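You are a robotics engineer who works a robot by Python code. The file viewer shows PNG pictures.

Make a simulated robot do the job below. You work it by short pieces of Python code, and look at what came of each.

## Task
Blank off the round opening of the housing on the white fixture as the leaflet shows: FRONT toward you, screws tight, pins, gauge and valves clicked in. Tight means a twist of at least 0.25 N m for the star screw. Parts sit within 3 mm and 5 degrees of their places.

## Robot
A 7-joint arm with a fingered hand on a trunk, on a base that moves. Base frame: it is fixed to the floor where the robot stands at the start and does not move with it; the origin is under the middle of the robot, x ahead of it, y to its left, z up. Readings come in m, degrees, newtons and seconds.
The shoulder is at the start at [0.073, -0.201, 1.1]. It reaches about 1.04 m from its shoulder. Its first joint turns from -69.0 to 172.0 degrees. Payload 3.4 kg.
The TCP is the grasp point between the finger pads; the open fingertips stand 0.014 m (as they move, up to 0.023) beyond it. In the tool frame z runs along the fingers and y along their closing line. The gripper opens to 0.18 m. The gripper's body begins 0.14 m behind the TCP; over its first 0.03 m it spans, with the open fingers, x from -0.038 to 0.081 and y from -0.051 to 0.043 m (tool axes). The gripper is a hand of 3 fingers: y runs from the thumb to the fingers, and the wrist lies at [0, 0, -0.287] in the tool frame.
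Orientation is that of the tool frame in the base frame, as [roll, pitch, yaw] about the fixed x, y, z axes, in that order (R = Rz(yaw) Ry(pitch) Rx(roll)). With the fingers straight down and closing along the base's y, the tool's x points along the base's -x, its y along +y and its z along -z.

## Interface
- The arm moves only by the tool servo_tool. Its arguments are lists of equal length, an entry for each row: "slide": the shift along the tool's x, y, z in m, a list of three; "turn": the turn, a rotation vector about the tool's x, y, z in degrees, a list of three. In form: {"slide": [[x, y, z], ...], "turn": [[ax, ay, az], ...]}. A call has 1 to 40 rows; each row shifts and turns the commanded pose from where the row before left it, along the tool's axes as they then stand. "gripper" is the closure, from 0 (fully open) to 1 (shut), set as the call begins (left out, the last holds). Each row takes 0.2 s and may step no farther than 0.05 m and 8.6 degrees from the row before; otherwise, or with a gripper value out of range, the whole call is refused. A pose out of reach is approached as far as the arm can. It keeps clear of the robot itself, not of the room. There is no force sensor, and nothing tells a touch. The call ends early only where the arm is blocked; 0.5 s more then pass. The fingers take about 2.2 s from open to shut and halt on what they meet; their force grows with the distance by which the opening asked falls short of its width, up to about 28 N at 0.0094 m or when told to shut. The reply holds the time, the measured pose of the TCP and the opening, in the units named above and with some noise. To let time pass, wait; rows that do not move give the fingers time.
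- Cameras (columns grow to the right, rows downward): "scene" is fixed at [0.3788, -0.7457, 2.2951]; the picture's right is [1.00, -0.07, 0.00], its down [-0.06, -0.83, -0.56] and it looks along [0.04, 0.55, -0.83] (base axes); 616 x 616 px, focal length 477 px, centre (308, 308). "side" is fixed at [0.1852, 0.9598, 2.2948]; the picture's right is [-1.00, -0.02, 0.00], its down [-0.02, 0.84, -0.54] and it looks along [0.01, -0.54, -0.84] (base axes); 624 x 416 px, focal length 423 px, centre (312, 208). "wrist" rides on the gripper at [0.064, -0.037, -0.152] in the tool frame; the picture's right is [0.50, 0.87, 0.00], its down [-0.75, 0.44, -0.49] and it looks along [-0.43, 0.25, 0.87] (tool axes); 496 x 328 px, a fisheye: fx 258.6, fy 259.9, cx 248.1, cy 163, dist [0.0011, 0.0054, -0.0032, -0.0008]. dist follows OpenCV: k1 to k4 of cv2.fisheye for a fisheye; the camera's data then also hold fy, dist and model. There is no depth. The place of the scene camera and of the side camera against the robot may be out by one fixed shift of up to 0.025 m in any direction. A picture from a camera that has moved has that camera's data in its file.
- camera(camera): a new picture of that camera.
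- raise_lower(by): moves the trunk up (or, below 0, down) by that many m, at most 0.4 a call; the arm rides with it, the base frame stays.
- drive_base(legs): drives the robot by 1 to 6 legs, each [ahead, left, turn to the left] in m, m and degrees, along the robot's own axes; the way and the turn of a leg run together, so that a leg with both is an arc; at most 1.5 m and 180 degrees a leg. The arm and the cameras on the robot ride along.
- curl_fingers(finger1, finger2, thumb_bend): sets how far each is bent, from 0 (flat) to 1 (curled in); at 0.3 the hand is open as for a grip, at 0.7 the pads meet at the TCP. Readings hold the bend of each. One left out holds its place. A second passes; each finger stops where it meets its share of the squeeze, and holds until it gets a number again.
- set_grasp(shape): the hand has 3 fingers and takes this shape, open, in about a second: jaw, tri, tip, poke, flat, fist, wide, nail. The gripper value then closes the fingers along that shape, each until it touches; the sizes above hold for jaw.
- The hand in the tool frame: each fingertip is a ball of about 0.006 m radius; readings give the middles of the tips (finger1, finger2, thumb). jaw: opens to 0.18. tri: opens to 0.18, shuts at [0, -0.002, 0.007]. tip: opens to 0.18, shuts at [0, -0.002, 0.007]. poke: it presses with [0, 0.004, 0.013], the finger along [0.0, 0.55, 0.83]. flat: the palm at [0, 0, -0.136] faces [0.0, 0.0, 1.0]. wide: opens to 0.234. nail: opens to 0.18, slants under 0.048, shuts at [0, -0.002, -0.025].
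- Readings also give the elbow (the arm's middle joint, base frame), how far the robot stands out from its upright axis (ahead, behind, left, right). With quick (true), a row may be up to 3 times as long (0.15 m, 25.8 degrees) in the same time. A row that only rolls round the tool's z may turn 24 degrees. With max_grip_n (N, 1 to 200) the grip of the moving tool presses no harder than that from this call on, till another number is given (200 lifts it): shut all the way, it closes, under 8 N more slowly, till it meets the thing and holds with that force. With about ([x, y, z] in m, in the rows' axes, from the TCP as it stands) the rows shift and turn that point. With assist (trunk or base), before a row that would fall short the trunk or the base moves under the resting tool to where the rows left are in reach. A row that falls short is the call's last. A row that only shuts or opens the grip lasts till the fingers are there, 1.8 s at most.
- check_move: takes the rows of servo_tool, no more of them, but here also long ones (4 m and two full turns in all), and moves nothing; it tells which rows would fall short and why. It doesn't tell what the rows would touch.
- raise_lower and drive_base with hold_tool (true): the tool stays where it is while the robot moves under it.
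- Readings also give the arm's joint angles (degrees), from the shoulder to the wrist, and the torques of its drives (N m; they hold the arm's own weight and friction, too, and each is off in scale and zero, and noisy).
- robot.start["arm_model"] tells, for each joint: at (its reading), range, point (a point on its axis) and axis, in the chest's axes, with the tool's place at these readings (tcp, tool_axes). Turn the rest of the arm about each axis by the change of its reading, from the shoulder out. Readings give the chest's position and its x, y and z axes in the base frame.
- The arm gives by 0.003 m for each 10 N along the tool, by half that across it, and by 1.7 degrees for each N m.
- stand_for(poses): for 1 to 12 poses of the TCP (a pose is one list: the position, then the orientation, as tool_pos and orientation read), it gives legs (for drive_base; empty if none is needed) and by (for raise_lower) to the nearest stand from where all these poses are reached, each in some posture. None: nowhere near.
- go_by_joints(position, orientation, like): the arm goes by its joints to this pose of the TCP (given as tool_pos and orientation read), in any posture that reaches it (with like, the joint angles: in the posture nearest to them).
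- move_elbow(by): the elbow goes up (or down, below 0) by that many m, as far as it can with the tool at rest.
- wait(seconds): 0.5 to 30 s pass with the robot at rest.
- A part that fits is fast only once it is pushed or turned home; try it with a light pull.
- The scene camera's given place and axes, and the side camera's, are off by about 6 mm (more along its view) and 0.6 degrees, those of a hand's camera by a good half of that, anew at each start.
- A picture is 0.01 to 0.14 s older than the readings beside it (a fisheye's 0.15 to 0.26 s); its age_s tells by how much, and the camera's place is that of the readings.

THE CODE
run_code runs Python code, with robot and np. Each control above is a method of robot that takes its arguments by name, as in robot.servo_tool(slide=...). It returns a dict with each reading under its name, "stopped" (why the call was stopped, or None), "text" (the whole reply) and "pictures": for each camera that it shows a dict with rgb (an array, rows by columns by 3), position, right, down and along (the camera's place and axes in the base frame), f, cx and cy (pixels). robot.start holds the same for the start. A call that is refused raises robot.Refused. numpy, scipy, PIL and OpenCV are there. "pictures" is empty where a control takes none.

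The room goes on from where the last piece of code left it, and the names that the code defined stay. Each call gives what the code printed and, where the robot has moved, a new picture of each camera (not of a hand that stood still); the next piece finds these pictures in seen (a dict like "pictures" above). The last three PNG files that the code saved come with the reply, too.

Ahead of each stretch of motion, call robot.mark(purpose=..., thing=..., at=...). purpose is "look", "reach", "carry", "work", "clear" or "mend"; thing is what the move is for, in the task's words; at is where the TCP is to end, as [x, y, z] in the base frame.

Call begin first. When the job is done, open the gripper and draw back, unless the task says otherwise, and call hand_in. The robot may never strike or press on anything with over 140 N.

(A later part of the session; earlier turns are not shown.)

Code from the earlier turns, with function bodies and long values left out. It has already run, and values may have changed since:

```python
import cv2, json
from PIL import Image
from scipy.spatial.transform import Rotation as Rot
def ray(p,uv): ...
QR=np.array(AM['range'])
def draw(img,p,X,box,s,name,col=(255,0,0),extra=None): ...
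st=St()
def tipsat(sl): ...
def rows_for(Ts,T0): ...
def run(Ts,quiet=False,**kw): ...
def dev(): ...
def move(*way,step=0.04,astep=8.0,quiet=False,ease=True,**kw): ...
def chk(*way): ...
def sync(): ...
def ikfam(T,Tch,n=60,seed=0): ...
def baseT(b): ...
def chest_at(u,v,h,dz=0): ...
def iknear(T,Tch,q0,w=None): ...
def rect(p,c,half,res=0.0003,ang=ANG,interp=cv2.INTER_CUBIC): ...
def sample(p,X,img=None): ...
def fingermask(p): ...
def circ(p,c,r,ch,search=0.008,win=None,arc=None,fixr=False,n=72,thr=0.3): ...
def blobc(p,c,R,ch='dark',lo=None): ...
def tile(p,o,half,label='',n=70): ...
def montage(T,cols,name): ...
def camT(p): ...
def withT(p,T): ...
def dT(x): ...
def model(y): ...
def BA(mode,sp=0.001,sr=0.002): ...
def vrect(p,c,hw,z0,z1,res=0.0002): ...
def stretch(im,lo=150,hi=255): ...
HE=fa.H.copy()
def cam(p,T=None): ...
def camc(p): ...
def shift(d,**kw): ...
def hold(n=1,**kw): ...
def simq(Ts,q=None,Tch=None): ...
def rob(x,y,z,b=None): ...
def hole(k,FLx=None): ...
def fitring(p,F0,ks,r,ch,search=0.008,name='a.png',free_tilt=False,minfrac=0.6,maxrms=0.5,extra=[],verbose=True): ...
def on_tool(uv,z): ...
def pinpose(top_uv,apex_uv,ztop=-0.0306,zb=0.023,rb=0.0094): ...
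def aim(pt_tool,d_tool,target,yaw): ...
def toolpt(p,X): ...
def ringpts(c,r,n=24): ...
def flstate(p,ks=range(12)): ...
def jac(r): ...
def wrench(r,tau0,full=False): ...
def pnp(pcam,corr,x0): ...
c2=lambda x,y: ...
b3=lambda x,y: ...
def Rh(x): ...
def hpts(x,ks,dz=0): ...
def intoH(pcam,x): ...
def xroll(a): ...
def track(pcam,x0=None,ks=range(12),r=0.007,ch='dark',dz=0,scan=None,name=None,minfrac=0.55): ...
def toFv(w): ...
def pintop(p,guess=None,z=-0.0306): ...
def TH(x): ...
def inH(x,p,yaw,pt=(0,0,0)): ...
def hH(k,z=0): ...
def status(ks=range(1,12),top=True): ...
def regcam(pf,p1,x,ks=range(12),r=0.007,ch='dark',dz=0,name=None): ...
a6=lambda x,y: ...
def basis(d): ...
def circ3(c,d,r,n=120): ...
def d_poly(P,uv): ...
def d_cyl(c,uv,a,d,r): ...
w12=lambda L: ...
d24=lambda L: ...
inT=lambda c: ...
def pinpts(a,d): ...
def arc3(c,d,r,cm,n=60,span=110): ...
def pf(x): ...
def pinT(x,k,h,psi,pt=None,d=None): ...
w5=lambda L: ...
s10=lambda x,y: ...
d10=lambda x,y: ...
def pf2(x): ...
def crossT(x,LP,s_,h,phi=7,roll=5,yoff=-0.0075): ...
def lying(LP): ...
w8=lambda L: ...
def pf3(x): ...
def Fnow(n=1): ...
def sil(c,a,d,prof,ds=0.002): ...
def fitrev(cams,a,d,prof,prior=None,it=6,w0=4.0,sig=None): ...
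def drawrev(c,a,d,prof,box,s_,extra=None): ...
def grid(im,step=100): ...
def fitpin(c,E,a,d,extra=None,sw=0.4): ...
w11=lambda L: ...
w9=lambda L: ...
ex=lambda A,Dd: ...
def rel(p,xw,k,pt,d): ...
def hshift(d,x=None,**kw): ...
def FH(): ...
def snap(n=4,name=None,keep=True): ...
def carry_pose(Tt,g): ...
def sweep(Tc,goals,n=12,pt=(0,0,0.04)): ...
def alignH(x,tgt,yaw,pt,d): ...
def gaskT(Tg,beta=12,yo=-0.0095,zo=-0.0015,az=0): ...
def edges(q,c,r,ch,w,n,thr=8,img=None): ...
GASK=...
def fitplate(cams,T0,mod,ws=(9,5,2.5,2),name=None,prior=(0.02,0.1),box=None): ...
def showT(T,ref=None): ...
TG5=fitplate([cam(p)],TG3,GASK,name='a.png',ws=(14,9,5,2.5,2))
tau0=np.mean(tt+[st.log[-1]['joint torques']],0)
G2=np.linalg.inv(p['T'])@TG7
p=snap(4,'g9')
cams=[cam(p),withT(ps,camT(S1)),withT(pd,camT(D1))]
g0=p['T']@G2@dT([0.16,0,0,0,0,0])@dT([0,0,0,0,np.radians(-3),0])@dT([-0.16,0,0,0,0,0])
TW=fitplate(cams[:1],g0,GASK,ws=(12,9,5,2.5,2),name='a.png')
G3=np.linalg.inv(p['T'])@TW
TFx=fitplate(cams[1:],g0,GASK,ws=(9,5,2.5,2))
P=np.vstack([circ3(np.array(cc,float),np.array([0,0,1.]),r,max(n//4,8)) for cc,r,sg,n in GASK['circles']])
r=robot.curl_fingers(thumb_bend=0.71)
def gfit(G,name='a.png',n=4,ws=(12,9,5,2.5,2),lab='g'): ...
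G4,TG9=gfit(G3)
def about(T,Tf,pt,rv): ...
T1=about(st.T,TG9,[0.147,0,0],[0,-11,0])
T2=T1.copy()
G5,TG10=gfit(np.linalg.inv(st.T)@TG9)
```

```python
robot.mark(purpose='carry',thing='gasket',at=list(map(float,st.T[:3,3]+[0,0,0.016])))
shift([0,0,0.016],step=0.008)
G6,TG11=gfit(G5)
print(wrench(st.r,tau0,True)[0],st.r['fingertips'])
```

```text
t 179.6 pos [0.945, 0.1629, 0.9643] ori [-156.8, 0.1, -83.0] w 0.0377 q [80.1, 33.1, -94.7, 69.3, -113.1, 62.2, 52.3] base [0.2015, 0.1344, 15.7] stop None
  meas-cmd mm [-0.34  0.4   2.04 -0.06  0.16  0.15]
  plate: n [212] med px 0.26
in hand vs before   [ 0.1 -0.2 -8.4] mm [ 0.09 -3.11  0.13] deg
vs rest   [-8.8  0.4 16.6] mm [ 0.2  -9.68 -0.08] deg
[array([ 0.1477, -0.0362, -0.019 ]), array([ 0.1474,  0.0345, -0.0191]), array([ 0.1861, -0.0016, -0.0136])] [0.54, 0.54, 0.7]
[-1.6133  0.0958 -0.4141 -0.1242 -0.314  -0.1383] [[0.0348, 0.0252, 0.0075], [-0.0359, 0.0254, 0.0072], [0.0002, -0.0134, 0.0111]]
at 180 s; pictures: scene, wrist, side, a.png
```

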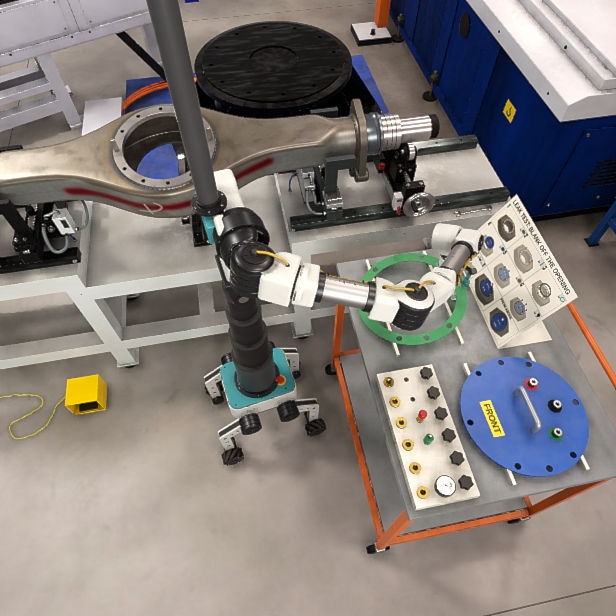

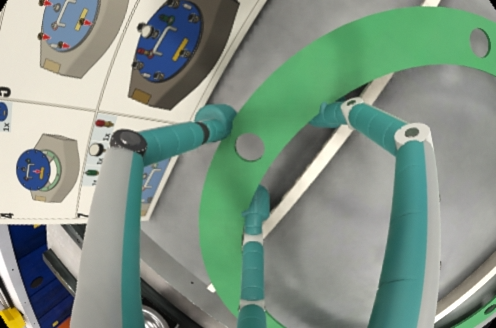

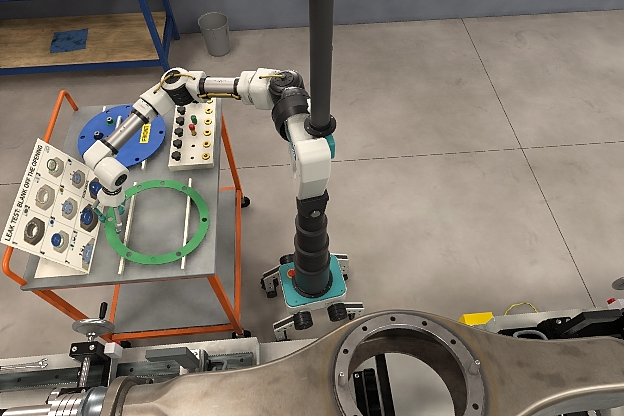

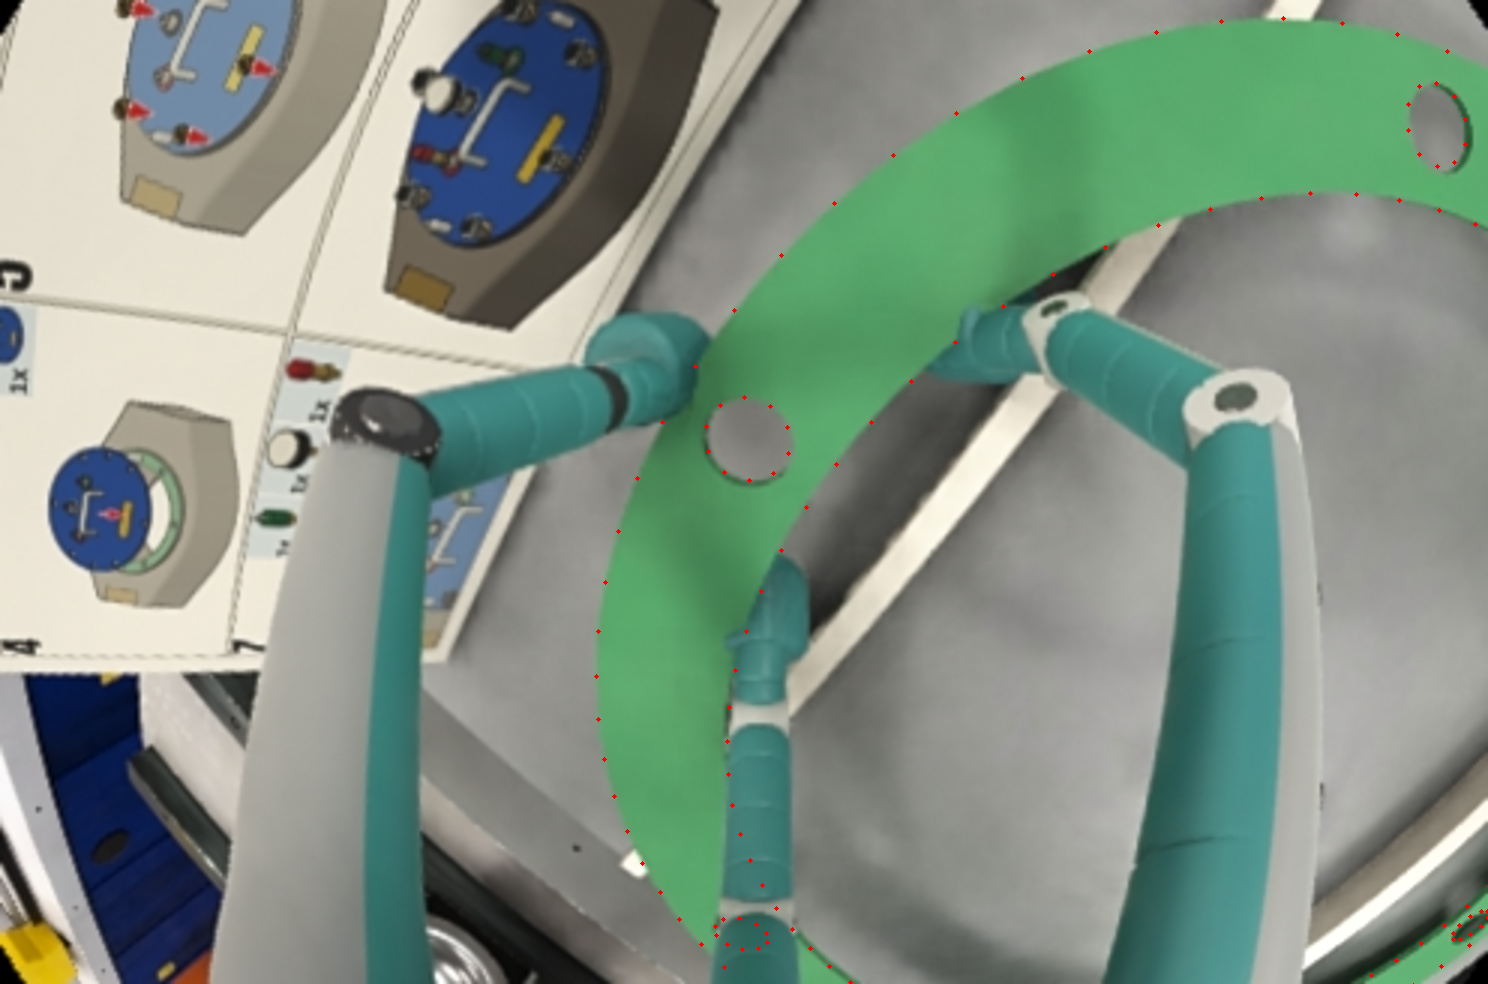

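```python
last=None
for i,r in enumerate(st.log):
    if 'fingertips' in r:
        t=np.array(r['fingertips']); key=(r.get('shape'),tuple(np.round(t.ravel()/0.002)))
        if key!=last:
            print(i,r['time_s'],r.get('shape'),r.get('bend'),r['grip_width'],np.round(t*1000,1).tolist())
        last=key
print(robot.start['text'][:3000])
```

```text
0 13.3 jaw [0.44, 0.44, 0.44] 0.1164 [[56.3, 32.3, 7.1], [-55.5, 31.5, 7.3], [-0.5, -65.1, 7.2]]
1 16.8 jaw [0.59, 0.59, 0.59] 0.049 [[26.9, 16.3, 8.4], [-27.4, 15.6, 8.8], [0.2, -32.2, 8.0]]
2 25.4 jaw [0.62, 0.62, 0.62] 0.0353 [[21.3, 11.7, 7.4], [-20.1, 11.8, 7.2], [0.1, -24.0, 6.8]]
3 26.3 jaw [0.66, 0.66, 0.65] 0.0233 [[13.2, 7.9, 6.2], [-13.0, 8.5, 5.8], [-0.1, -16.3, 6.0]]
4 27.7 jaw [0.67, 0.68, 0.66] 0.0178 [[11.6, 8.1, 6.4], [-9.3, 5.8, 6.4], [-0.4, -11.0, 6.5]]
5 29.4 jaw [0.67, 0.69, 0.66] 0.018 [[11.6, 8.1, 6.4], [-8.3, 6.0, 6.4], [-0.1, -11.2, 5.1]]
8 43.4 jaw [0.68, 0.69, 0.67] 0.017 [[11.0, 7.6, 4.9], [-8.1, 3.7, 5.4], [-0.3, -12.7, 7.3]]
9 45.6 jaw [0.67, 0.69, 0.67] 0.0176 [[11.4, 6.5, 4.3], [-7.5, 4.8, 5.5], [-0.3, -12.7, 7.3]]
10 46.3 jaw [0.67, 0.69, 0.67] 0.0175 [[13.6, 6.1, 4.4], [-7.5, 4.8, 5.5], [0.1, -12.0, 6.5]]
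11 47.1 jaw [0.67, 0.69, 0.67] 0.0172 [[12.2, 6.9, 4.1], [-7.3, 5.7, 5.1], [0.1, -12.0, 6.5]]
12 48.4 jaw [0.67, 0.69, 0.67] 0.0178 [[12.2, 6.9, 4.1], [-7.9, 5.8, 4.9], [0.2, -12.8, 6.9]]
14 50.1 jaw [0.67, 0.69, 0.66] 0.0186 [[12.4, 7.7, 4.0], [-9.4, 5.3, 4.8], [-0.1, -10.6, 5.6]]
16 51.2 jaw [0.67, 0.69, 0.66] 0.0188 [[12.4, 7.7, 4.0], [-8.3, 5.4, 6.5], [0.6, -11.1, 4.9]]
17 57.9 jaw [0.82, 0.79, 0.81] 0.0 [[-20.7, -30.4, -13.6], [29.0, 5.6, -6.1], [0.0, 20.3, -6.0]]
18 64.0 jaw [0.73, 0.75, 0.7] 0.0 [[2.1, -11.8, 5.2], [14.9, 2.1, 1.4], [-0.7, 5.4, 4.7]]
19 77.1 jaw [0.6, 0.59, 0.59] 0.0477 [[25.3, 15.3, 7.7], [-25.6, 15.5, 6.6], [0.3, -30.1, 7.0]]
20 78.7 jaw [0.61, 0.61, 0.61] 0.0413 [[24.0, 14.3, 8.1], [-23.8, 14.4, 6.4], [0.1, -26.3, 7.9]]
25 82.9 jaw [0.63, 0.65, 0.62] 0.0334 [[18.9, 11.5, 6.7], [-16.2, 9.4, 6.2], [-0.4, -22.9, 7.0]]
26 83.8 jaw [0.65, 0.65, 0.63] 0.0251 [[14.4, 9.0, 8.0], [-15.5, 7.9, 6.7], [-0.1, -20.9, 6.1]]
27 85.9 jaw [0.69, 0.69, 0.63] 0.0226 [[7.6, 5.9, 6.2], [-8.3, 4.9, 5.5], [-0.1, -20.2, 6.9]]
28 90.4 jaw [0.7, 0.69, 0.63] 0.0221 [[5.7, 5.9, 5.9], [-8.1, 3.9, 5.0], [0.3, -20.6, 7.1]]
29 97.7 jaw [0.7, 0.69, 0.63] 0.0221 [[5.0, 5.1, 6.2], [-8.9, 2.8, 4.3], [0.3, -20.6, 7.1]]
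34 102.4 jaw [0.7, 0.69, 0.63] 0.0228 [[5.9, 6.2, 5.4], [-8.9, 2.8, 4.3], [0.3, -20.6, 7.1]]
35 102.9 jaw [0.7, 0.69, 0.63] 0.0228 [[5.1, 4.8, 6.3], [-7.5, 4.1, 4.9], [0.3, -20.6, 7.1]]
38 105.1 jaw [0.7, 0.7, 0.63] 0.0224 [[5.7, 5.0, 6.9], [-8.9, 4.0, 5.5], [0.3, -20.6, 7.1]]
39 105.8 jaw [0.7, 0.7, 0.63] 0.0224 [[6.6, 5.1, 5.1], [-7.3, 4.1, 5.1], [0.3, -20.6, 7.1]]
43 109.1 jaw [0.7, 0.68, 0.63] 0.0218 [[4.0, 5.0, 6.2], [-10.1, 2.9, 6.1], [0.3, -20.6, 7.1]]
44 110.4 jaw [0.68, 0.66, 0.62] 0.0291 [[9.3, 7.5, 6.6], [-15.4, 6.1, 5.9], [-0.4, -22.6, 7.4]]
45 116.6 jaw [0.62, 0.63, 0.63] 0.0316 [[20.1, 11.9, 7.8], [-18.5, 11.0, 6.8], [0.1, -23.7, 7.9]]
46 124.2 jaw [0.62, 0.62, 0.62] 0.0364 [[22.4, 13.3, 7.0], [-21.9, 11.9, 6.7], [0.1, -25.0, 7.8]]
47 126.0 jaw [0.63, 0.63, 0.64] 0.0303 [[18.8, 11.5, 7.4], [-18.4, 10.9, 6.5], [0.0, -22.2, 7.2]]
49 128.3 jaw [0.67, 0.66, 0.67] 0.0136 [[11.2, 6.1, 7.0], [-12.3, 7.2, 7.6], [0.5, -12.1, 7.2]]
50 131.8 jaw [0.67, 0.67, 0.67] 0.013 [[11.1, 7.5, 6.9], [-12.3, 7.2, 7.6], [0.1, -10.8, 7.2]]
51 137.7 jaw [0.67, 0.67, 0.67] 0.0129 [[10.4, 7.1, 7.3], [-11.9, 7.9, 6.4], [0.1, -10.8, 7.2]]
52 139.2 jaw [0.67, 0.67, 0.68] 0.0115 [[10.4, 7.1, 7.3], [-11.9, 6.9, 7.3], [0.1, -10.8, 7.2]]
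57 143.9 jaw [0.67, 0.67, 0.68] 0.0124 [[9.4, 6.2, 7.2], [-11.9, 6.9, 7.3], [0.1, -10.8, 7.2]]
58 144.8 jaw [0.67, 0.67, 0.68] 0.0123 [[10.5, 7.3, 7.0], [-11.9, 6.9, 7.3], [0.1, -10.8, 7.2]]
59 145.7 jaw [0.67, 0.67, 0.67] 0.0133 [[10.8, 6.7, 7.1], [-11.9, 6.9, 7.3], [0.1, -10.8, 7.2]]
60 146.6 jaw [0.67, 0.67, 0.67] 0.0134 [[11.2, 7.0, 7.1], [-11.9, 6.9, 7.3], [0.1, -10.8, 7.2]]
62 148.8 jaw [0.67, 0.67, 0.68] 0.0123 [[11.2, 7.0, 7.1], [-11.7, 8.2, 7.2], [0.1, -10.8, 7.2]]
63 150.1 jaw [0.62, 0.62, 0.61] 0.0373 [[21.3, 12.8, 7.1], [-21.6, 12.1, 7.3], [0.3, -24.9, 7.1]]
64 151.8 jaw [0.58, 0.58, 0.58] 0.0551 [[29.4, 16.9, 6.2], [-28.3, 17.0, 6.6], [-0.1, -33.8, 7.0]]
65 159.0 jaw [0.55, 0.55, 0.55] 0.0691 [[36.4, 21.3, 7.1], [-36.6, 21.8, 6.5], [0.2, -40.7, 6.8]]
67 161.6 jaw [0.55, 0.55, 0.55] 0.0691 [[35.2, 19.3, 7.3], [-36.1, 19.9, 7.1], [0.2, -40.7, 6.8]]
68 162.5 jaw [0.63, 0.64, 0.58] 0.0473 [[18.2, 13.0, 4.1], [-16.6, 13.0, 3.8], [-0.7, -27.9, 5.0]]
69 164.3 jaw [0.65, 0.66, 0.6] 0.0306 [[13.8, 9.9, 8.0], [-13.1, 8.3, 8.2], [-0.5, -30.8, 7.8]]
70 165.9 jaw [0.71, 0.72, 0.61] 0.0207 [[4.8, -2.8, 5.0], [-2.9, -2.6, 4.7], [-0.2, -20.3, 4.1]]
71 167.0 jaw [0.71, 0.72, 0.61] 0.0206 [[4.2, -2.9, 5.5], [-2.9, -2.6, 4.7], [0.0, -21.0, 4.6]]
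72 168.7 jaw [0.65, 0.65, 0.62] 0.0336 [[14.9, 11.0, 6.0], [-15.5, 11.0, 5.7], [-0.2, -22.3, 6.8]]
73 169.9 jaw [0.58, 0.58, 0.58] 0.0542 [[28.8, 16.7, 6.9], [-28.7, 17.0, 6.7], [0.8, -33.2, 6.6]]
74 170.9 jaw [0.55, 0.54, 0.55] 0.0699 [[36.5, 20.6, 7.5], [-35.9, 21.0, 6.9], [1.1, -41.6, 6.9]]
75 174.8 fingers [0.53, 0.53, 0.66] 0.0399 [[35.8, 27.4, 6.9], [-34.9, 26.6, 6.5], [0.4, -15.6, 7.6]]
76 175.7 fingers [0.53, 0.53, 0.66] 0.0392 [[35.8, 27.4, 6.9], [-34.9, 26.6, 6.5], [0.1, -14.1, 6.6]]
77 178.1 fingers [0.54, 0.54, 0.7] 0.0378 [[34.8, 25.2, 7.5], [-35.9, 25.4, 7.2], [0.2, -13.4, 11.1]]
time_s: 0.0
tool_pos: [0.3465, -0.3955, 1.3047]
orientation: [179.8, -0.2, 180.0]
grip_width: 0.1801
shape: jaw
bend: [0.3, 0.3, 0.3]
fingertips: [[0.0827, 0.0479, 0.0068], [-0.0823, 0.0479, 0.0068], [0.0, -0.0963, 0.0071]]
joint angles: [23.6, 146.5, 3.2, 77.9, -35.5, 115.2, 85.5]
joint torques: [5.28, 17.04, 6.13, -4.34, 0.49, -0.07, 0.09]
elbow: [0.0286, -0.4105, 1.4219]
trunk travel left (down, up): [-0.209, 0.333]
robot x, y, heading: [-0.0012, 0.0031, 0.2]
stands out: [0.438, 0.272, 0.262, 0.511]
chest position: [0.0553, -0.0053, 1.1037]
chest axes: [[0.9838, 0.0009, -0.1793], [0.0, 1.0, 0.0049], [0.1793, -0.0049, 0.9838]]
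at 180 s; pictures: none, as the robot has not moved
```

```python
def onplane(c,uv,n,d=0):
    D=ray(c,np.array([uv],float))[0]; o=c['position']; t=(d-n@o)/(n@D); return o+t*D
p=st.views[-1]; c=withT(p,HE)
for nm,uv in (('thumb knuckle',(385/3,420/3)),('band',(617/3,397/3)),('pad top',(668/3,370/3))):
    print(nm,np.round(onplane(c,uv,np.array([1.,0,0]))*1000,1))
n2=np.array([0.5,0.866,0])
for nm,uv in (('f2 knuckle',(1238/3,405/3)),('band',(1055/3,325/3)),('pad top',(970/3,340/3))):
    X=onplane(c,uv,n2,0.003); print(nm,np.round(X*1000,1),np.round(np.hypot(*X[:2])*1000,1))
tips=np.array(st.r['fingertips'])
im=draw(p['rgb'],c,tips,(90,80,430,260),4,'a.png')
# an earlier free-hand picture
for i,v in enumerate(st.views): print(i,v['name'],v['rd'].get('bend'),end='; ')
```

```text
thumb knuckle [  0.  -57.  -61.6]
band [  0.  -27.3 -20.2]
pad top [  0.  -19.    4.4]
f2 knuckle [  59.7  -31.  -148.1] 67.2
band [  59.2  -30.7 -144.9] 66.7
pad top [  58.2  -30.1 -142. ] 65.5
0 start [0.3, 0.3, 0.3]; 1 tray0 [0.3, 0.3, 0.3]; 2 tray1 [0.44, 0.44, 0.44]; 3 tray2 [0.59, 0.59, 0.59]; 4 tray3 [0.59, 0.59, 0.59]; 5 pin1 pre [0.62, 0.62, 0.62]; 6 pin1 pre2 [0.66, 0.66, 0.65]; 7 pin1 grip [0.67, 0.68, 0.66]; 8 pin1 lifted [0.67, 0.69, 0.66]; 9 flange0 [0.67, 0.69, 0.66]; 10 pin1 above [0.67, 0.69, 0.66]; 11 pin1 mouth [0.67, 0.69, 0.66]; 12 None [0.67, 0.69, 0.66]; 13 pin1 in1 [0.68, 0.69, 0.67]; 14 None [0.68, 0.69, 0.67]; 15 None [0.68, 0.69, 0.67]; 16 None [0.67, 0.69, 0.67]; 17 None [0.67, 0.69, 0.67]; 18 None [0.67, 0.69, 0.67]; 19 None [0.67, 0.69, 0.67]; 20 None [0.67, 0.69, 0.67]; 21 None [0.67, 0.69, 0.66]; 22 None [0.67, 0.69, 0.66]; 23 None [0.67, 0.69, 0.66]; 24 None [0.67, 0.69, 0.66]; 25 None [0.67, 0.69, 0.66]; 26 None [0.67, 0.69, 0.66]; 27 None [0.67, 0.69, 0.66];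 28 None [0.82, 0.79, 0.81]; 29 None [0.82, 0.79, 0.81]; 30 None [0.73, 0.75, 0.7]; 31 None [0.73, 0.75, 0.7]; 32 None [0.6, 0.59, 0.59]; 33 None [0.61, 0.61, 0.61]; 34 None [0.61, 0.61, 0.61]; 35 None [0.65, 0.65, 0.63]; 36 None [0.69, 0.69, 0.63]; 37 None [0.7, 0.69, 0.63]; 38 None [0.7, 0.69, 0.63]; 39 None [0.7, 0.69, 0.63]; 40 None [0.7, 0.69, 0.63]; 41 None [0.7, 0.69, 0.63]; 42 None [0.7, 0.69, 0.63]; 43 None [0.7, 0.69, 0.63]; 44 None [0.7, 0.69, 0.63]; 45 None [0.7, 0.69, 0.63]; 46 None [0.7, 0.69, 0.63]; 47 None [0.7, 0.69, 0.63]; 48 None [0.7, 0.69, 0.63]; 49 None [0.7, 0.69, 0.63]; 50 None [0.7, 0.69, 0.63]; 51 None [0.7, 0.7, 0.63]; 52 None [0.7, 0.7, 0.63]; 53 None [0.69, 0.7, 0.63]; 54 None [0.69, 0.7, 0.63]; 55 None [0.69, 0.7, 0.63]; 56 None [0.7, 0.68, 0.63]; 57 None [0.62, 0.63, 0.63]; 58 pin2 above [0.62, 0.62, 0.62]; 59 None [0.62, 0.62, 0.62]; 60 None [0.63, 0.63, 0.64]; 61 None [0.67, 0.66, 0.67]; 62 over gasket [0.67, 0.67, 0.67]; 63 None [0.68, 0.67, 0.67]; 64 None [0.67, 0.67, 0.67]; 65 None [0.67, 0.67, 0.68]; 66 None [0.67, 0.67, 0.68]; 67 None [0.67, 0.67, 0.68]; 68 None [0.68, 0.67, 0.68]; 69 None [0.68, 0.67, 0.68]; 70 None [0.67, 0.67, 0.68]; 71 None [0.67, 0.67, 0.68]; 72 None [0.67, 0.67, 0.67]; 73 None [0.67, 0.67, 0.67]; 74 None [0.67, 0.67, 0.67]; 75 None [0.67, 0.67, 0.68]; 76 None [0.58, 0.58, 0.58]; 77 gasket above [0.55, 0.55, 0.55]; 78 None [0.55, 0.55, 0.55]; 79 None [0.55, 0.55, 0.55]; 80 None [0.65, 0.66, 0.6]; 81 None [0.71, 0.72, 0.61]; 82 None [0.55, 0.54, 0.55]; 83 None [0.54, 0.54, 0.66]; 84 None [0.53, 0.53, 0.66]; 85 g8 [0.53, 0.53, 0.66]; 86 g9 [0.53, 0.53, 0.66]; 87 g [0.53, 0.53, 0.7]; 88 g [0.54, 0.54, 0.7]; 89 g [0.54, 0.54, 0.7];
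at 180 s; pictures: a.png
```

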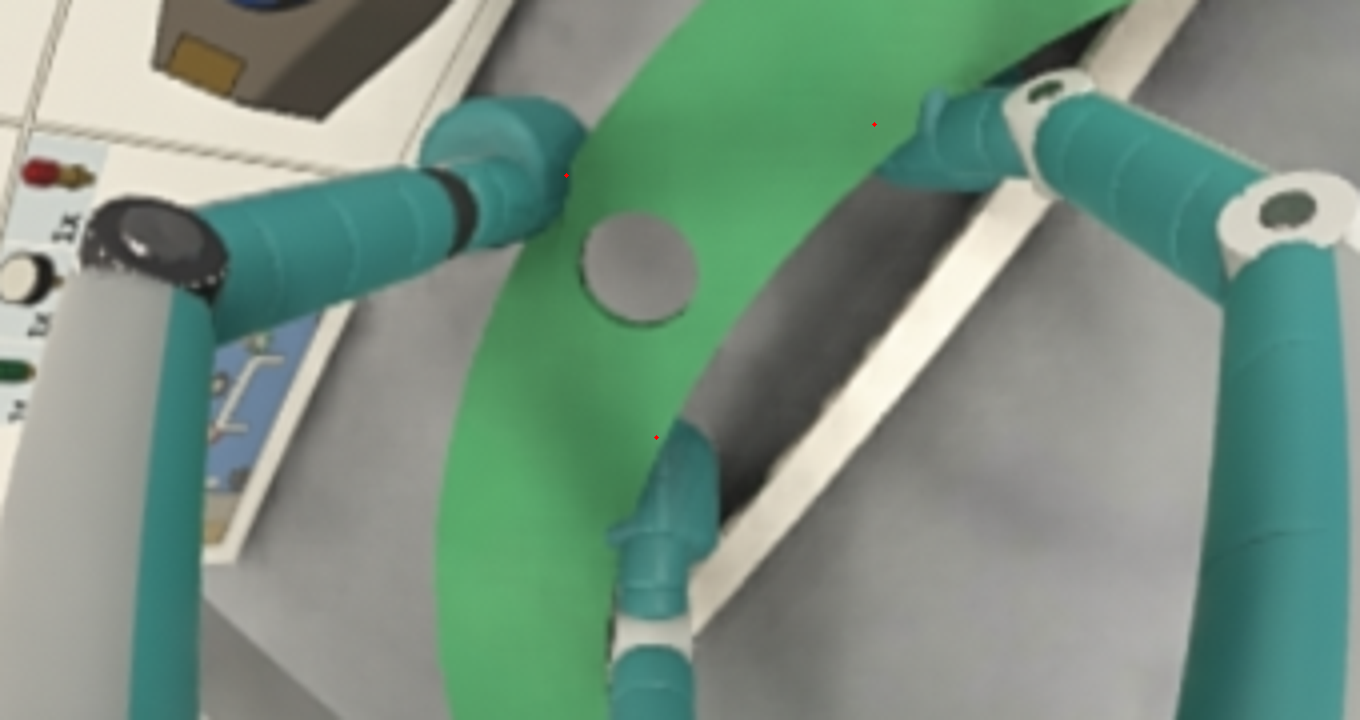

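```python
T1=about(st.T,TG11,[0.1415,0,-0.004],[0,-21,0])
print(np.round(Rot.from_matrix(T1[:3,:3]).as_euler('xyz',degrees=True),1),T1[:3,3]); print(np.round(simq([T1]),1)); chk(T1)
robot.mark(purpose='mend',thing='gasket',at=list(map(float,T1[:3,3])))
r=robot.curl_fingers(thumb_bend=0.645); st.r=r; print(r['bend'],r['fingertips'])
move(T1,step=0.01,astep=3.5)
G7,TG12=gfit(np.linalg.inv(st.T)@TG11,ws=(16,12,9,5,2.5,2))
print(wrench(st.r,tau0,True)[0],st.r['fingertips'])
```

```text
[-135.6    0.2  -83.2] [0.9424 0.1621 0.9724]
[[  75.6   38.7  -93.8   89.9 -146.3   61.3   78.7    0.     0.6   -1.     1.3]]
every row is in reach
fingertips at the last pose, as now bent (base frame): [[0.934, 0.126, 0.95], [0.925, 0.195, 0.95], [0.96, 0.164, 0.974]]
[0.55, 0.55, 0.64] [[0.0345, 0.0206, 0.0068], [-0.0344, 0.0209, 0.0067], [0.0004, -0.0282, 0.0112]]
t 183.4 pos [0.9417, 0.1616, 0.9724] ori [-135.8, 0.2, -83.3] w 0.045 q [79.3, 38.0, -99.1, 89.7, -144.8, 59.8, 81.5] base [0.2015, 0.1344, 15.7] stop None
  meas-cmd mm [-0.7  -0.47 -0.02 -0.04  0.16 -0.07]
  plate: n [174] med px 0.15
in hand vs before   [ 7.3  0.4 -0.4] mm [ 0.04 -0.25 -0.31] deg
vs rest   [-1.6  1.  17.9] mm [ 0.23 -9.77 -0.46] deg
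[array([ 0.1489, -0.0355, -0.0129]), array([ 0.1484,  0.0334, -0.0133]), array([ 0.1916, -0.0013,  0.0109])] [0.55, 0.55, 0.64]
[-0.0935 -3.0159  3.52    0.5872  1.2342  0.7588] [[0.0345, 0.0206, 0.0068], [-0.0344, 0.0209, 0.0067], [0.0004, -0.0282, 0.0112]]
at 183 s; pictures: scene, wrist, side, a.png
```

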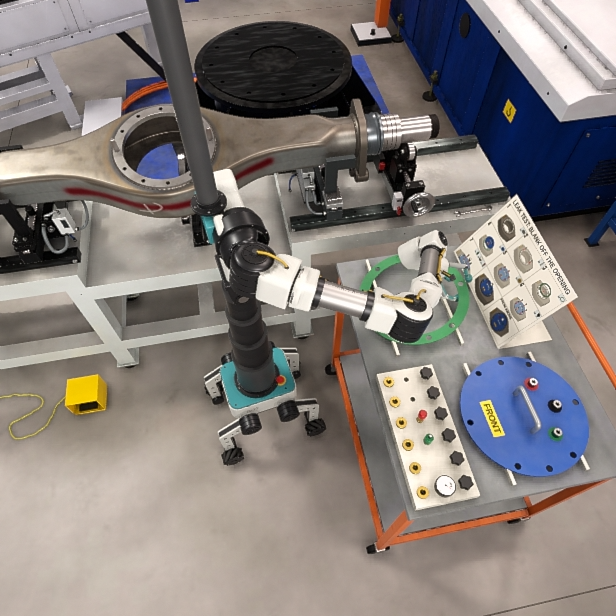

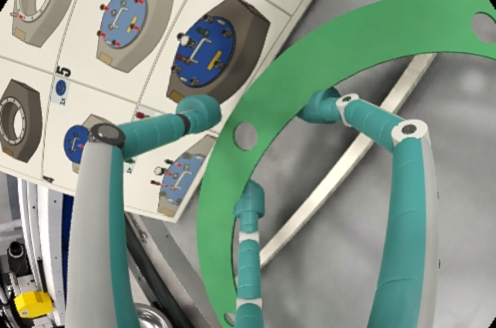

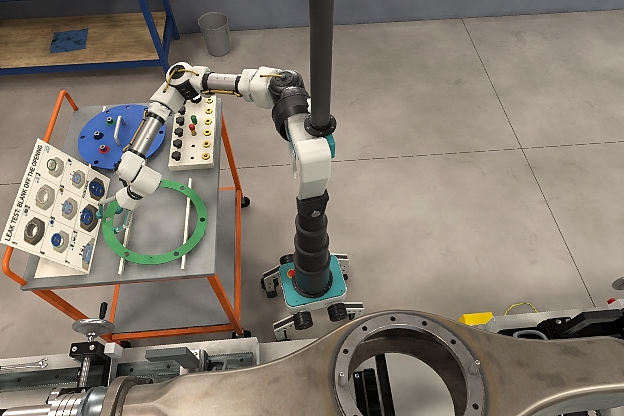

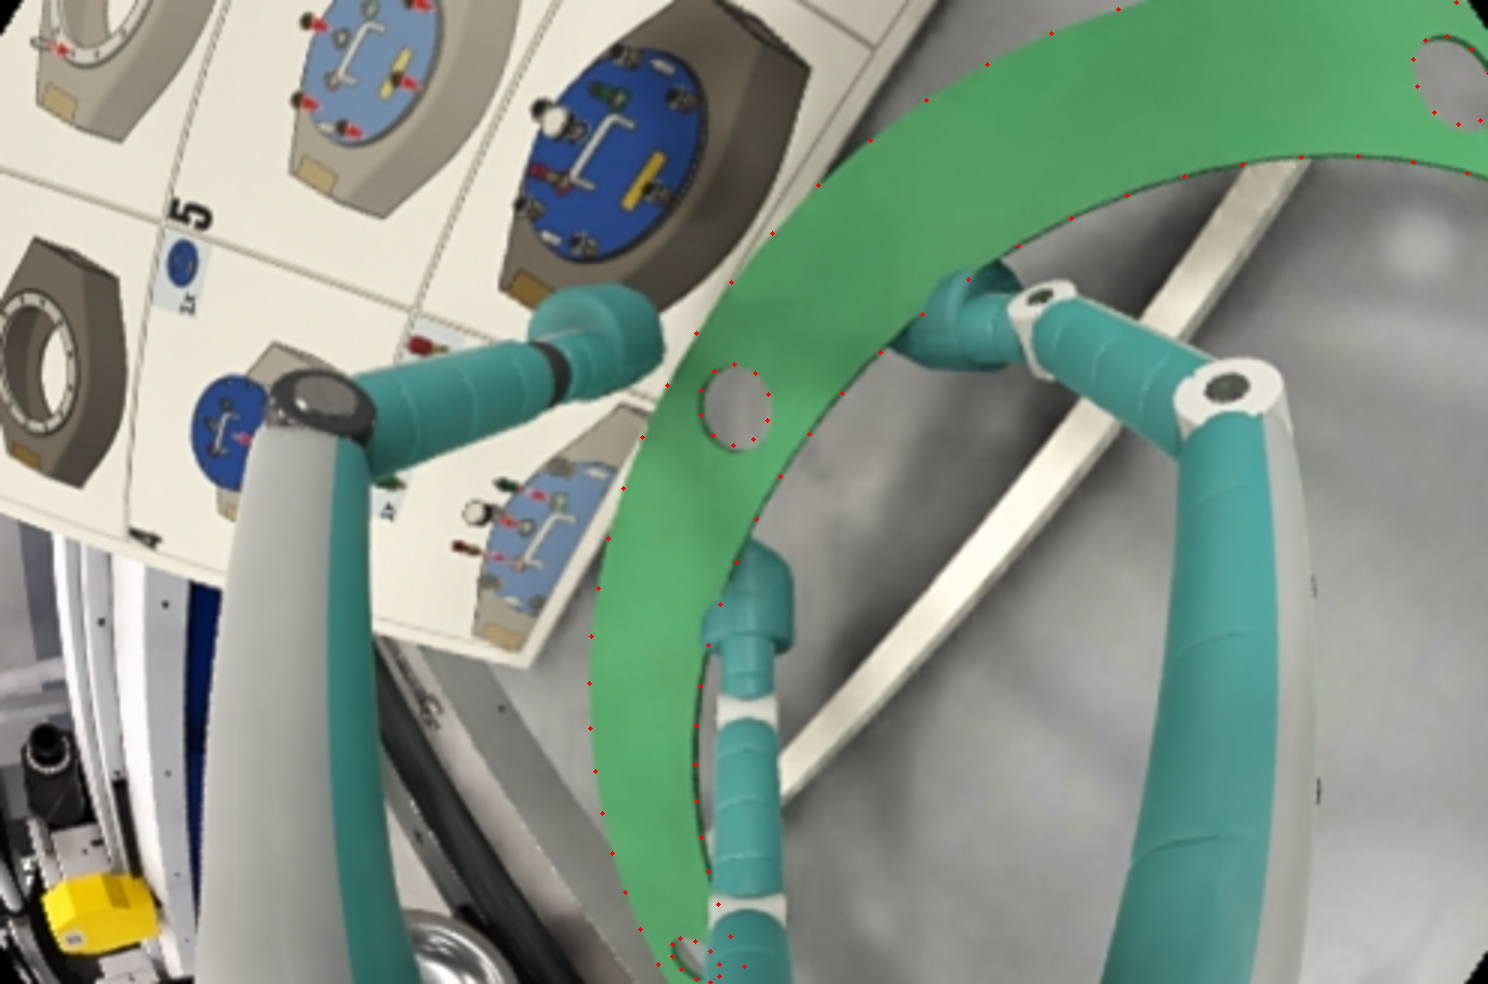

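```python
robot.mark(purpose='mend',thing='gasket',at=list(map(float,st.T[:3,3])))
r=robot.curl_fingers(thumb_bend=0.71); st.r=r; print(r['bend'],r['fingertips'])
G8,TG13=gfit(G7,ws=(20,14,9,5,2.5,2))
print(st.r['fingertips'])
```

```text
[0.55, 0.55, 0.7] [[0.0345, 0.0206, 0.0068], [-0.0344, 0.0209, 0.0067], [-0.0007, -0.0039, 0.0067]]
  plate: n [149] med px 0.14
in hand vs before   [ 0.4 -1.1 -0. ] mm [0.29 0.12 0.22] deg
vs rest   [-1.1  0.5 17.4] mm [ 0.49 -9.85 -0.41] deg
[array([ 0.1483, -0.0351, -0.0123]), array([ 0.1482,  0.0338, -0.0131]), array([0.1686, 0.0002, 0.0013])] [0.55, 0.55, 0.7]
[[0.0345, 0.0206, 0.0068], [-0.0344, 0.0209, 0.0067], [-0.0007, -0.0039, 0.0067]]
at 184 s; pictures: scene, wrist, side, a.png
```

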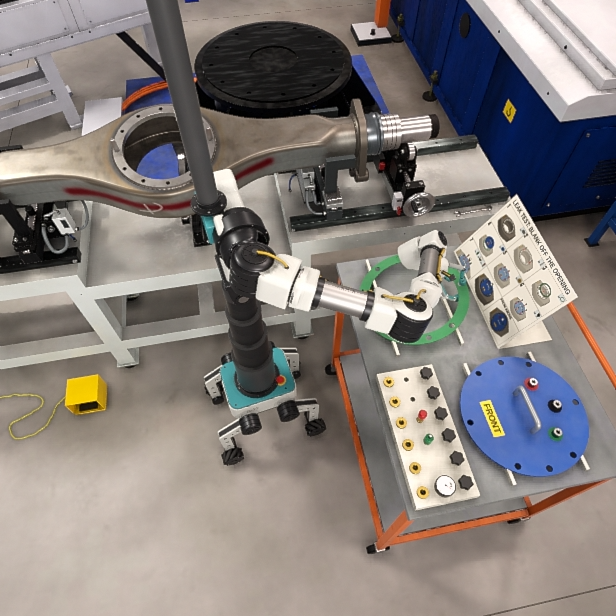

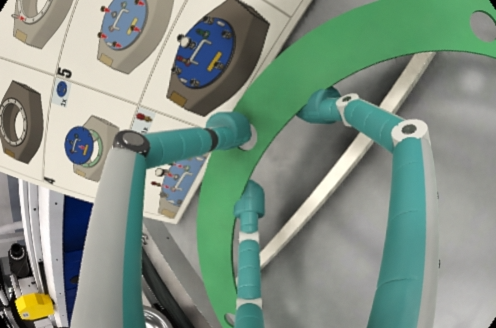

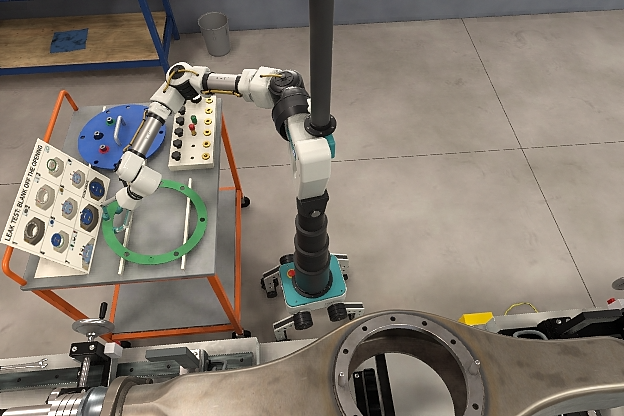

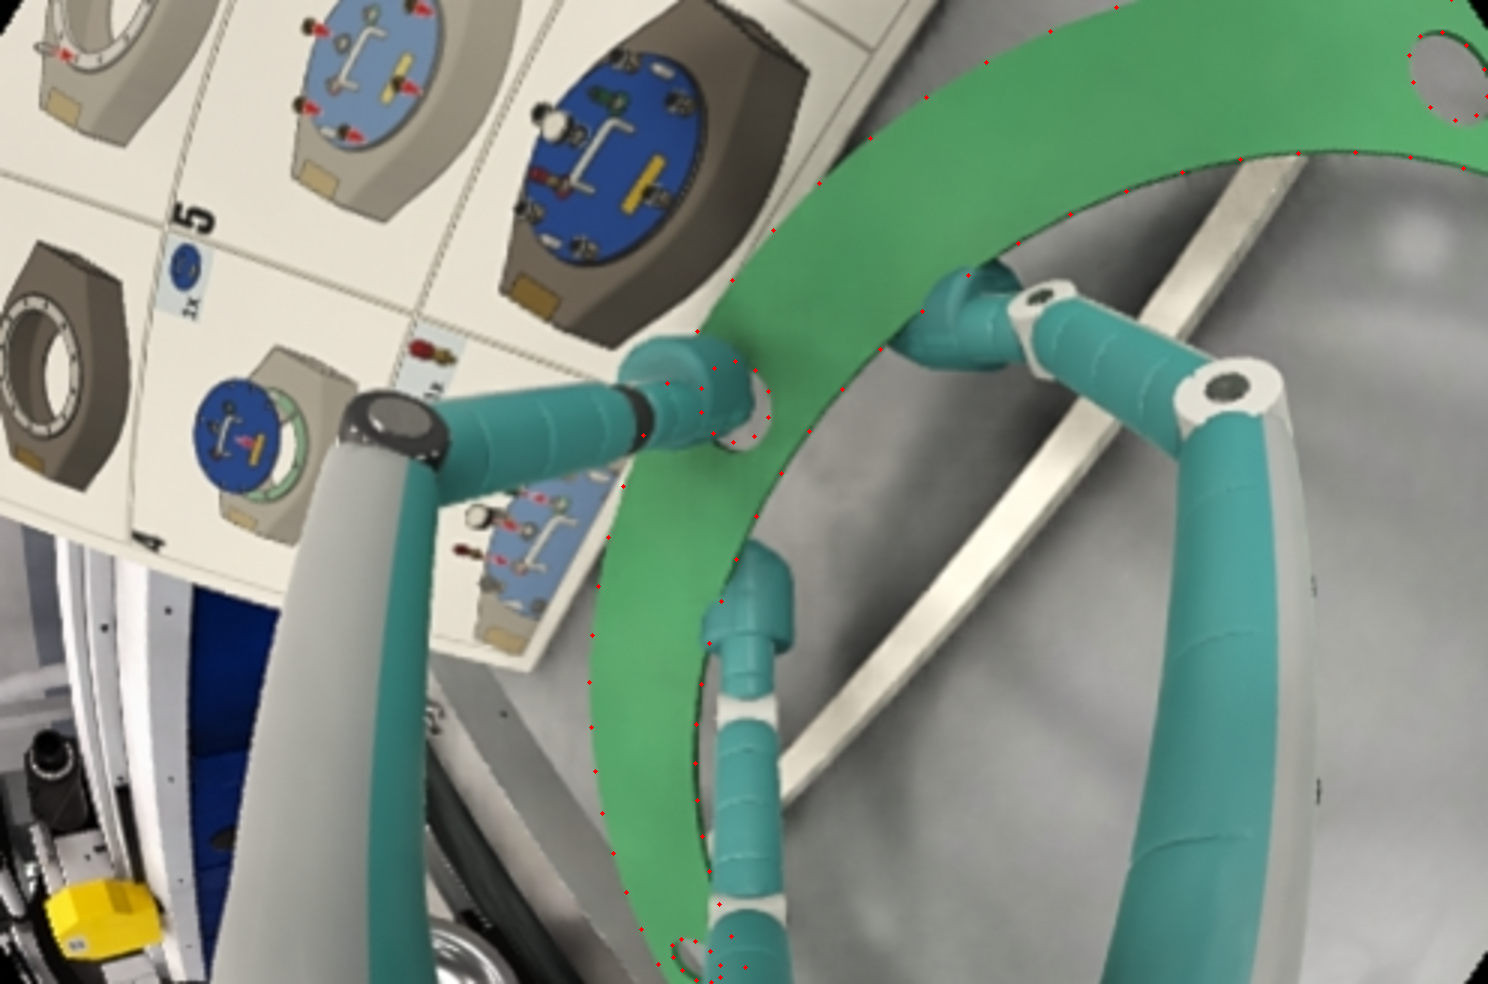

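```python
T1=about(st.T,TG13,[0.1455,0,-0.003],[0,12,0])
robot.mark(purpose='mend',thing='gasket',at=list(map(float,T1[:3,3])))
r=robot.curl_fingers(thumb_bend=0.657); st.r=r; print(r['bend'],r['fingertips'])
print([np.round((np.linalg.inv(G8)@np.r_[t,1])[:3],4) for t in st.r['fingertips']])
th=np.array(r['fingertips'][2])
if -0.019<th[1]<-0.0125:
    move(T1,step=0.01,astep=2.5)
    G9,TG14=gfit(G8@dT([0.1455,0,0,0,0,0])@dT([0,0,0,0,np.radians(-7),0])@dT([-0.1455,0,0,0,0,0]),ws=(20,14,9,5,2.5,2))
    print(st.r['fingertips'])
```

```text
[0.55, 0.55, 0.65] [[0.0345, 0.0206, 0.0068], [-0.0344, 0.0209, 0.0067], [-0.0003, -0.0168, 0.0066]]
[array([ 0.1483, -0.0351, -0.0123]), array([ 0.1482,  0.0338, -0.0131]), array([ 0.1791, -0.0002,  0.0087])]
t 187.0 pos [0.9449, 0.1618, 0.9686] ori [-147.6, 0.4, -83.2] w 0.0376 q [80.8, 36.1, -97.4, 79.2, -125.3, 58.8, 65.2] base [0.2015, 0.1344, 15.7] stop None
  meas-cmd mm [ 0.7  -0.52 -0.58  0.16 -0.01 -0.07]
  plate: n [168] med px 0.17
in hand vs before   [  1.5   1.2 -10.5] mm [-0.5  -3.14 -0.2 ] deg
vs rest   [ 0.3  1.2 19.7] mm [ 0.25 -7.98 -0.45] deg
[array([ 0.1451, -0.0357, -0.0104]), array([ 0.1446,  0.0332, -0.0105]), array([ 0.1808, -0.0021,  0.0039])] [0.55, 0.55, 0.66]
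[[0.0345, 0.0206, 0.0068], [-0.0344, 0.0209, 0.0067], [0.001, -0.0179, 0.0085]]
at 187 s; pictures: scene, wrist, side, a.png
```

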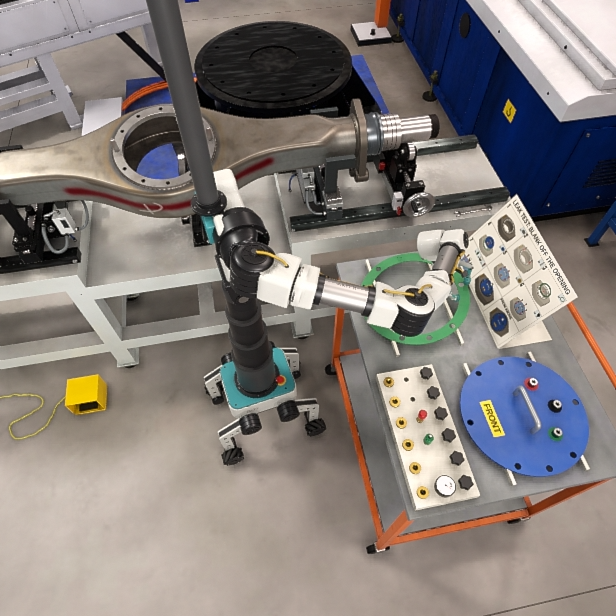

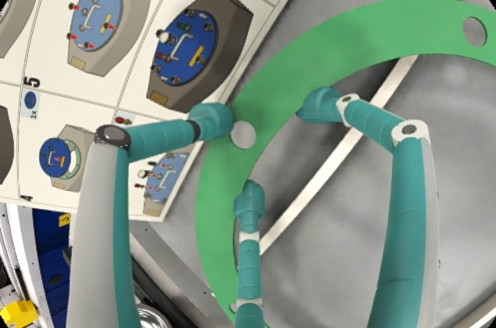

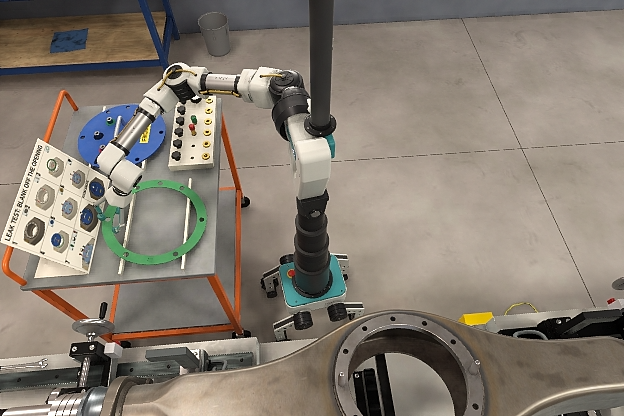

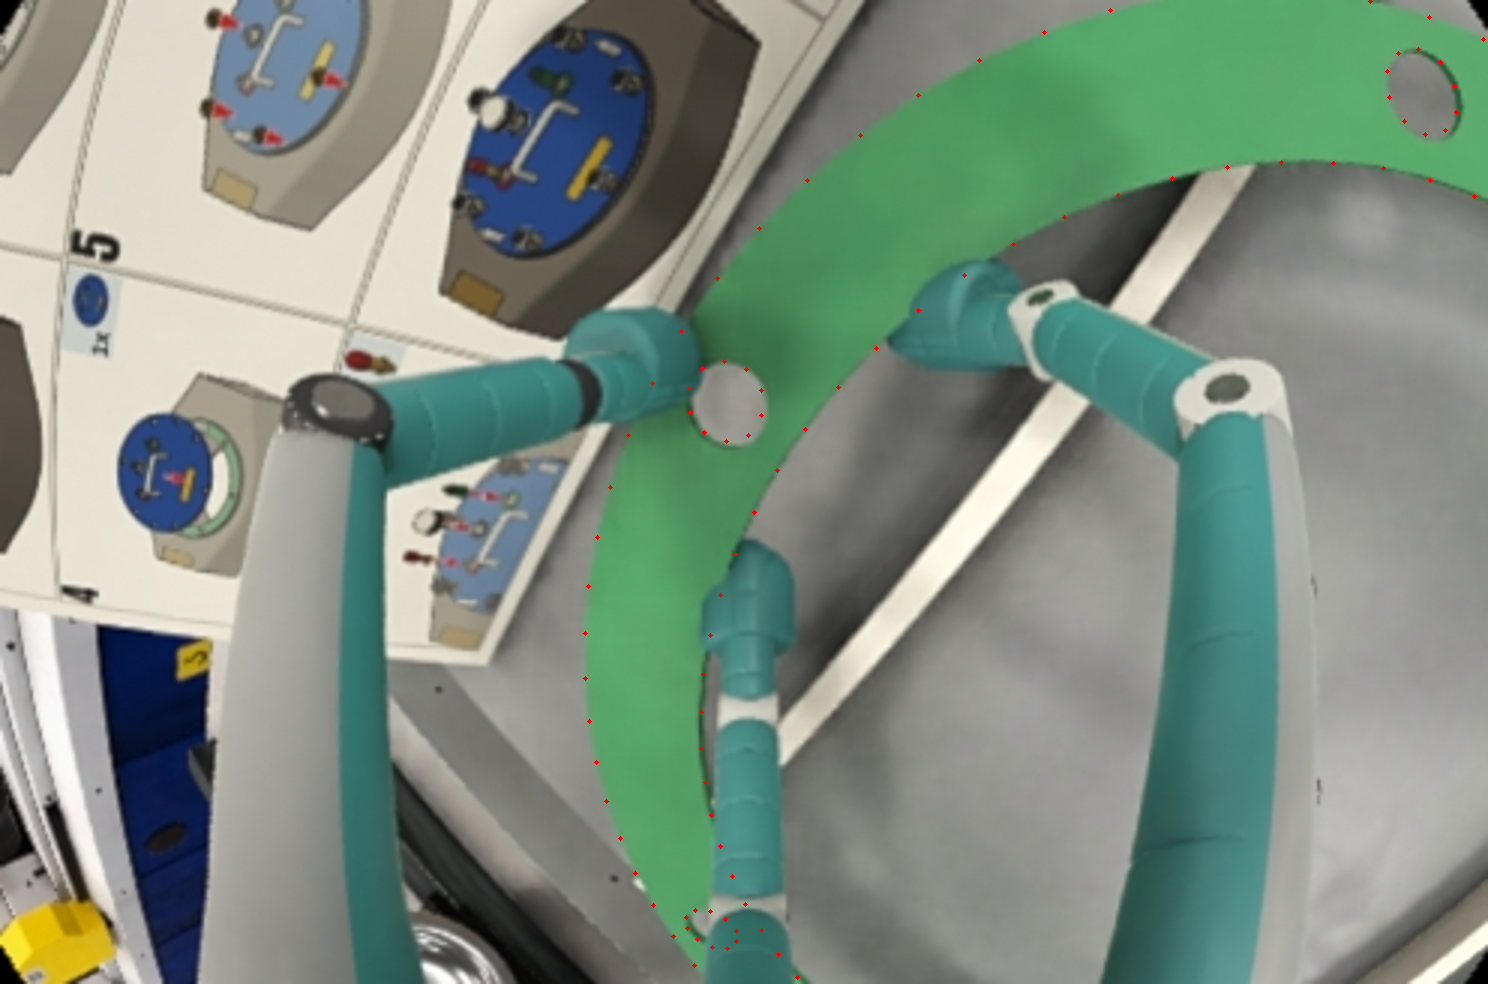

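```python
r=robot.wait(seconds=2); st.r=r
G10,TG15=gfit(G9,ws=(9,5,2.5,2),name=None)
print(st.r['fingertips']); print(TG5)
p=st.p; q=withT(cam(p),np.linalg.inv(TG5)@camT(cam(p)))
im,xy=rect(q,[0.12,0,-0.003],(0.10,0.16),0.0004,ang=0); im=im.copy()
for x_ in np.arange(0.04,0.22,0.02): X=int((x_-0.02)/0.0004); cv2.line(im,(X,0),(X,12),(255,0,0),1); cv2.putText(im,'%.2f'%x_,(X+2,22),0,.35,(255,0,0),1)
Image.fromarray(im).save('a.png')
print(np.round(QR))
```

```text
plate: n [166] med px 0.15
in hand vs before   [ 0.6 -0.3 -0.7] mm [-0.13 -0.14  0.08] deg
vs rest   [ 1.   0.9 19.3] mm [ 0.01 -8.03 -0.38] deg
[array([ 0.1444, -0.0356, -0.0101]), array([ 0.144 ,  0.0333, -0.01  ]), array([ 0.1798, -0.0011,  0.0061])] [0.55, 0.55, 0.65]
[[0.0345, 0.0206, 0.0068], [-0.0344, 0.0209, 0.0067], [0.0, -0.0183, 0.0066]]
[[ 0.9924 -0.1234 -0.0004  0.7862]
 [ 0.1234  0.9924 -0.0034  0.1441]
 [ 0.0008  0.0033  1.      0.9228]
 [ 0.      0.      0.      1.    ]]
[[ -66.  170.]
 [ -23.  147.]
 [-147.  147.]
 [   2.  144.]
 [-164.  164.]
 [-115.  115.]
 [-172.  172.]]
at 189 s; pictures: scene, wrist, side, a.png
```

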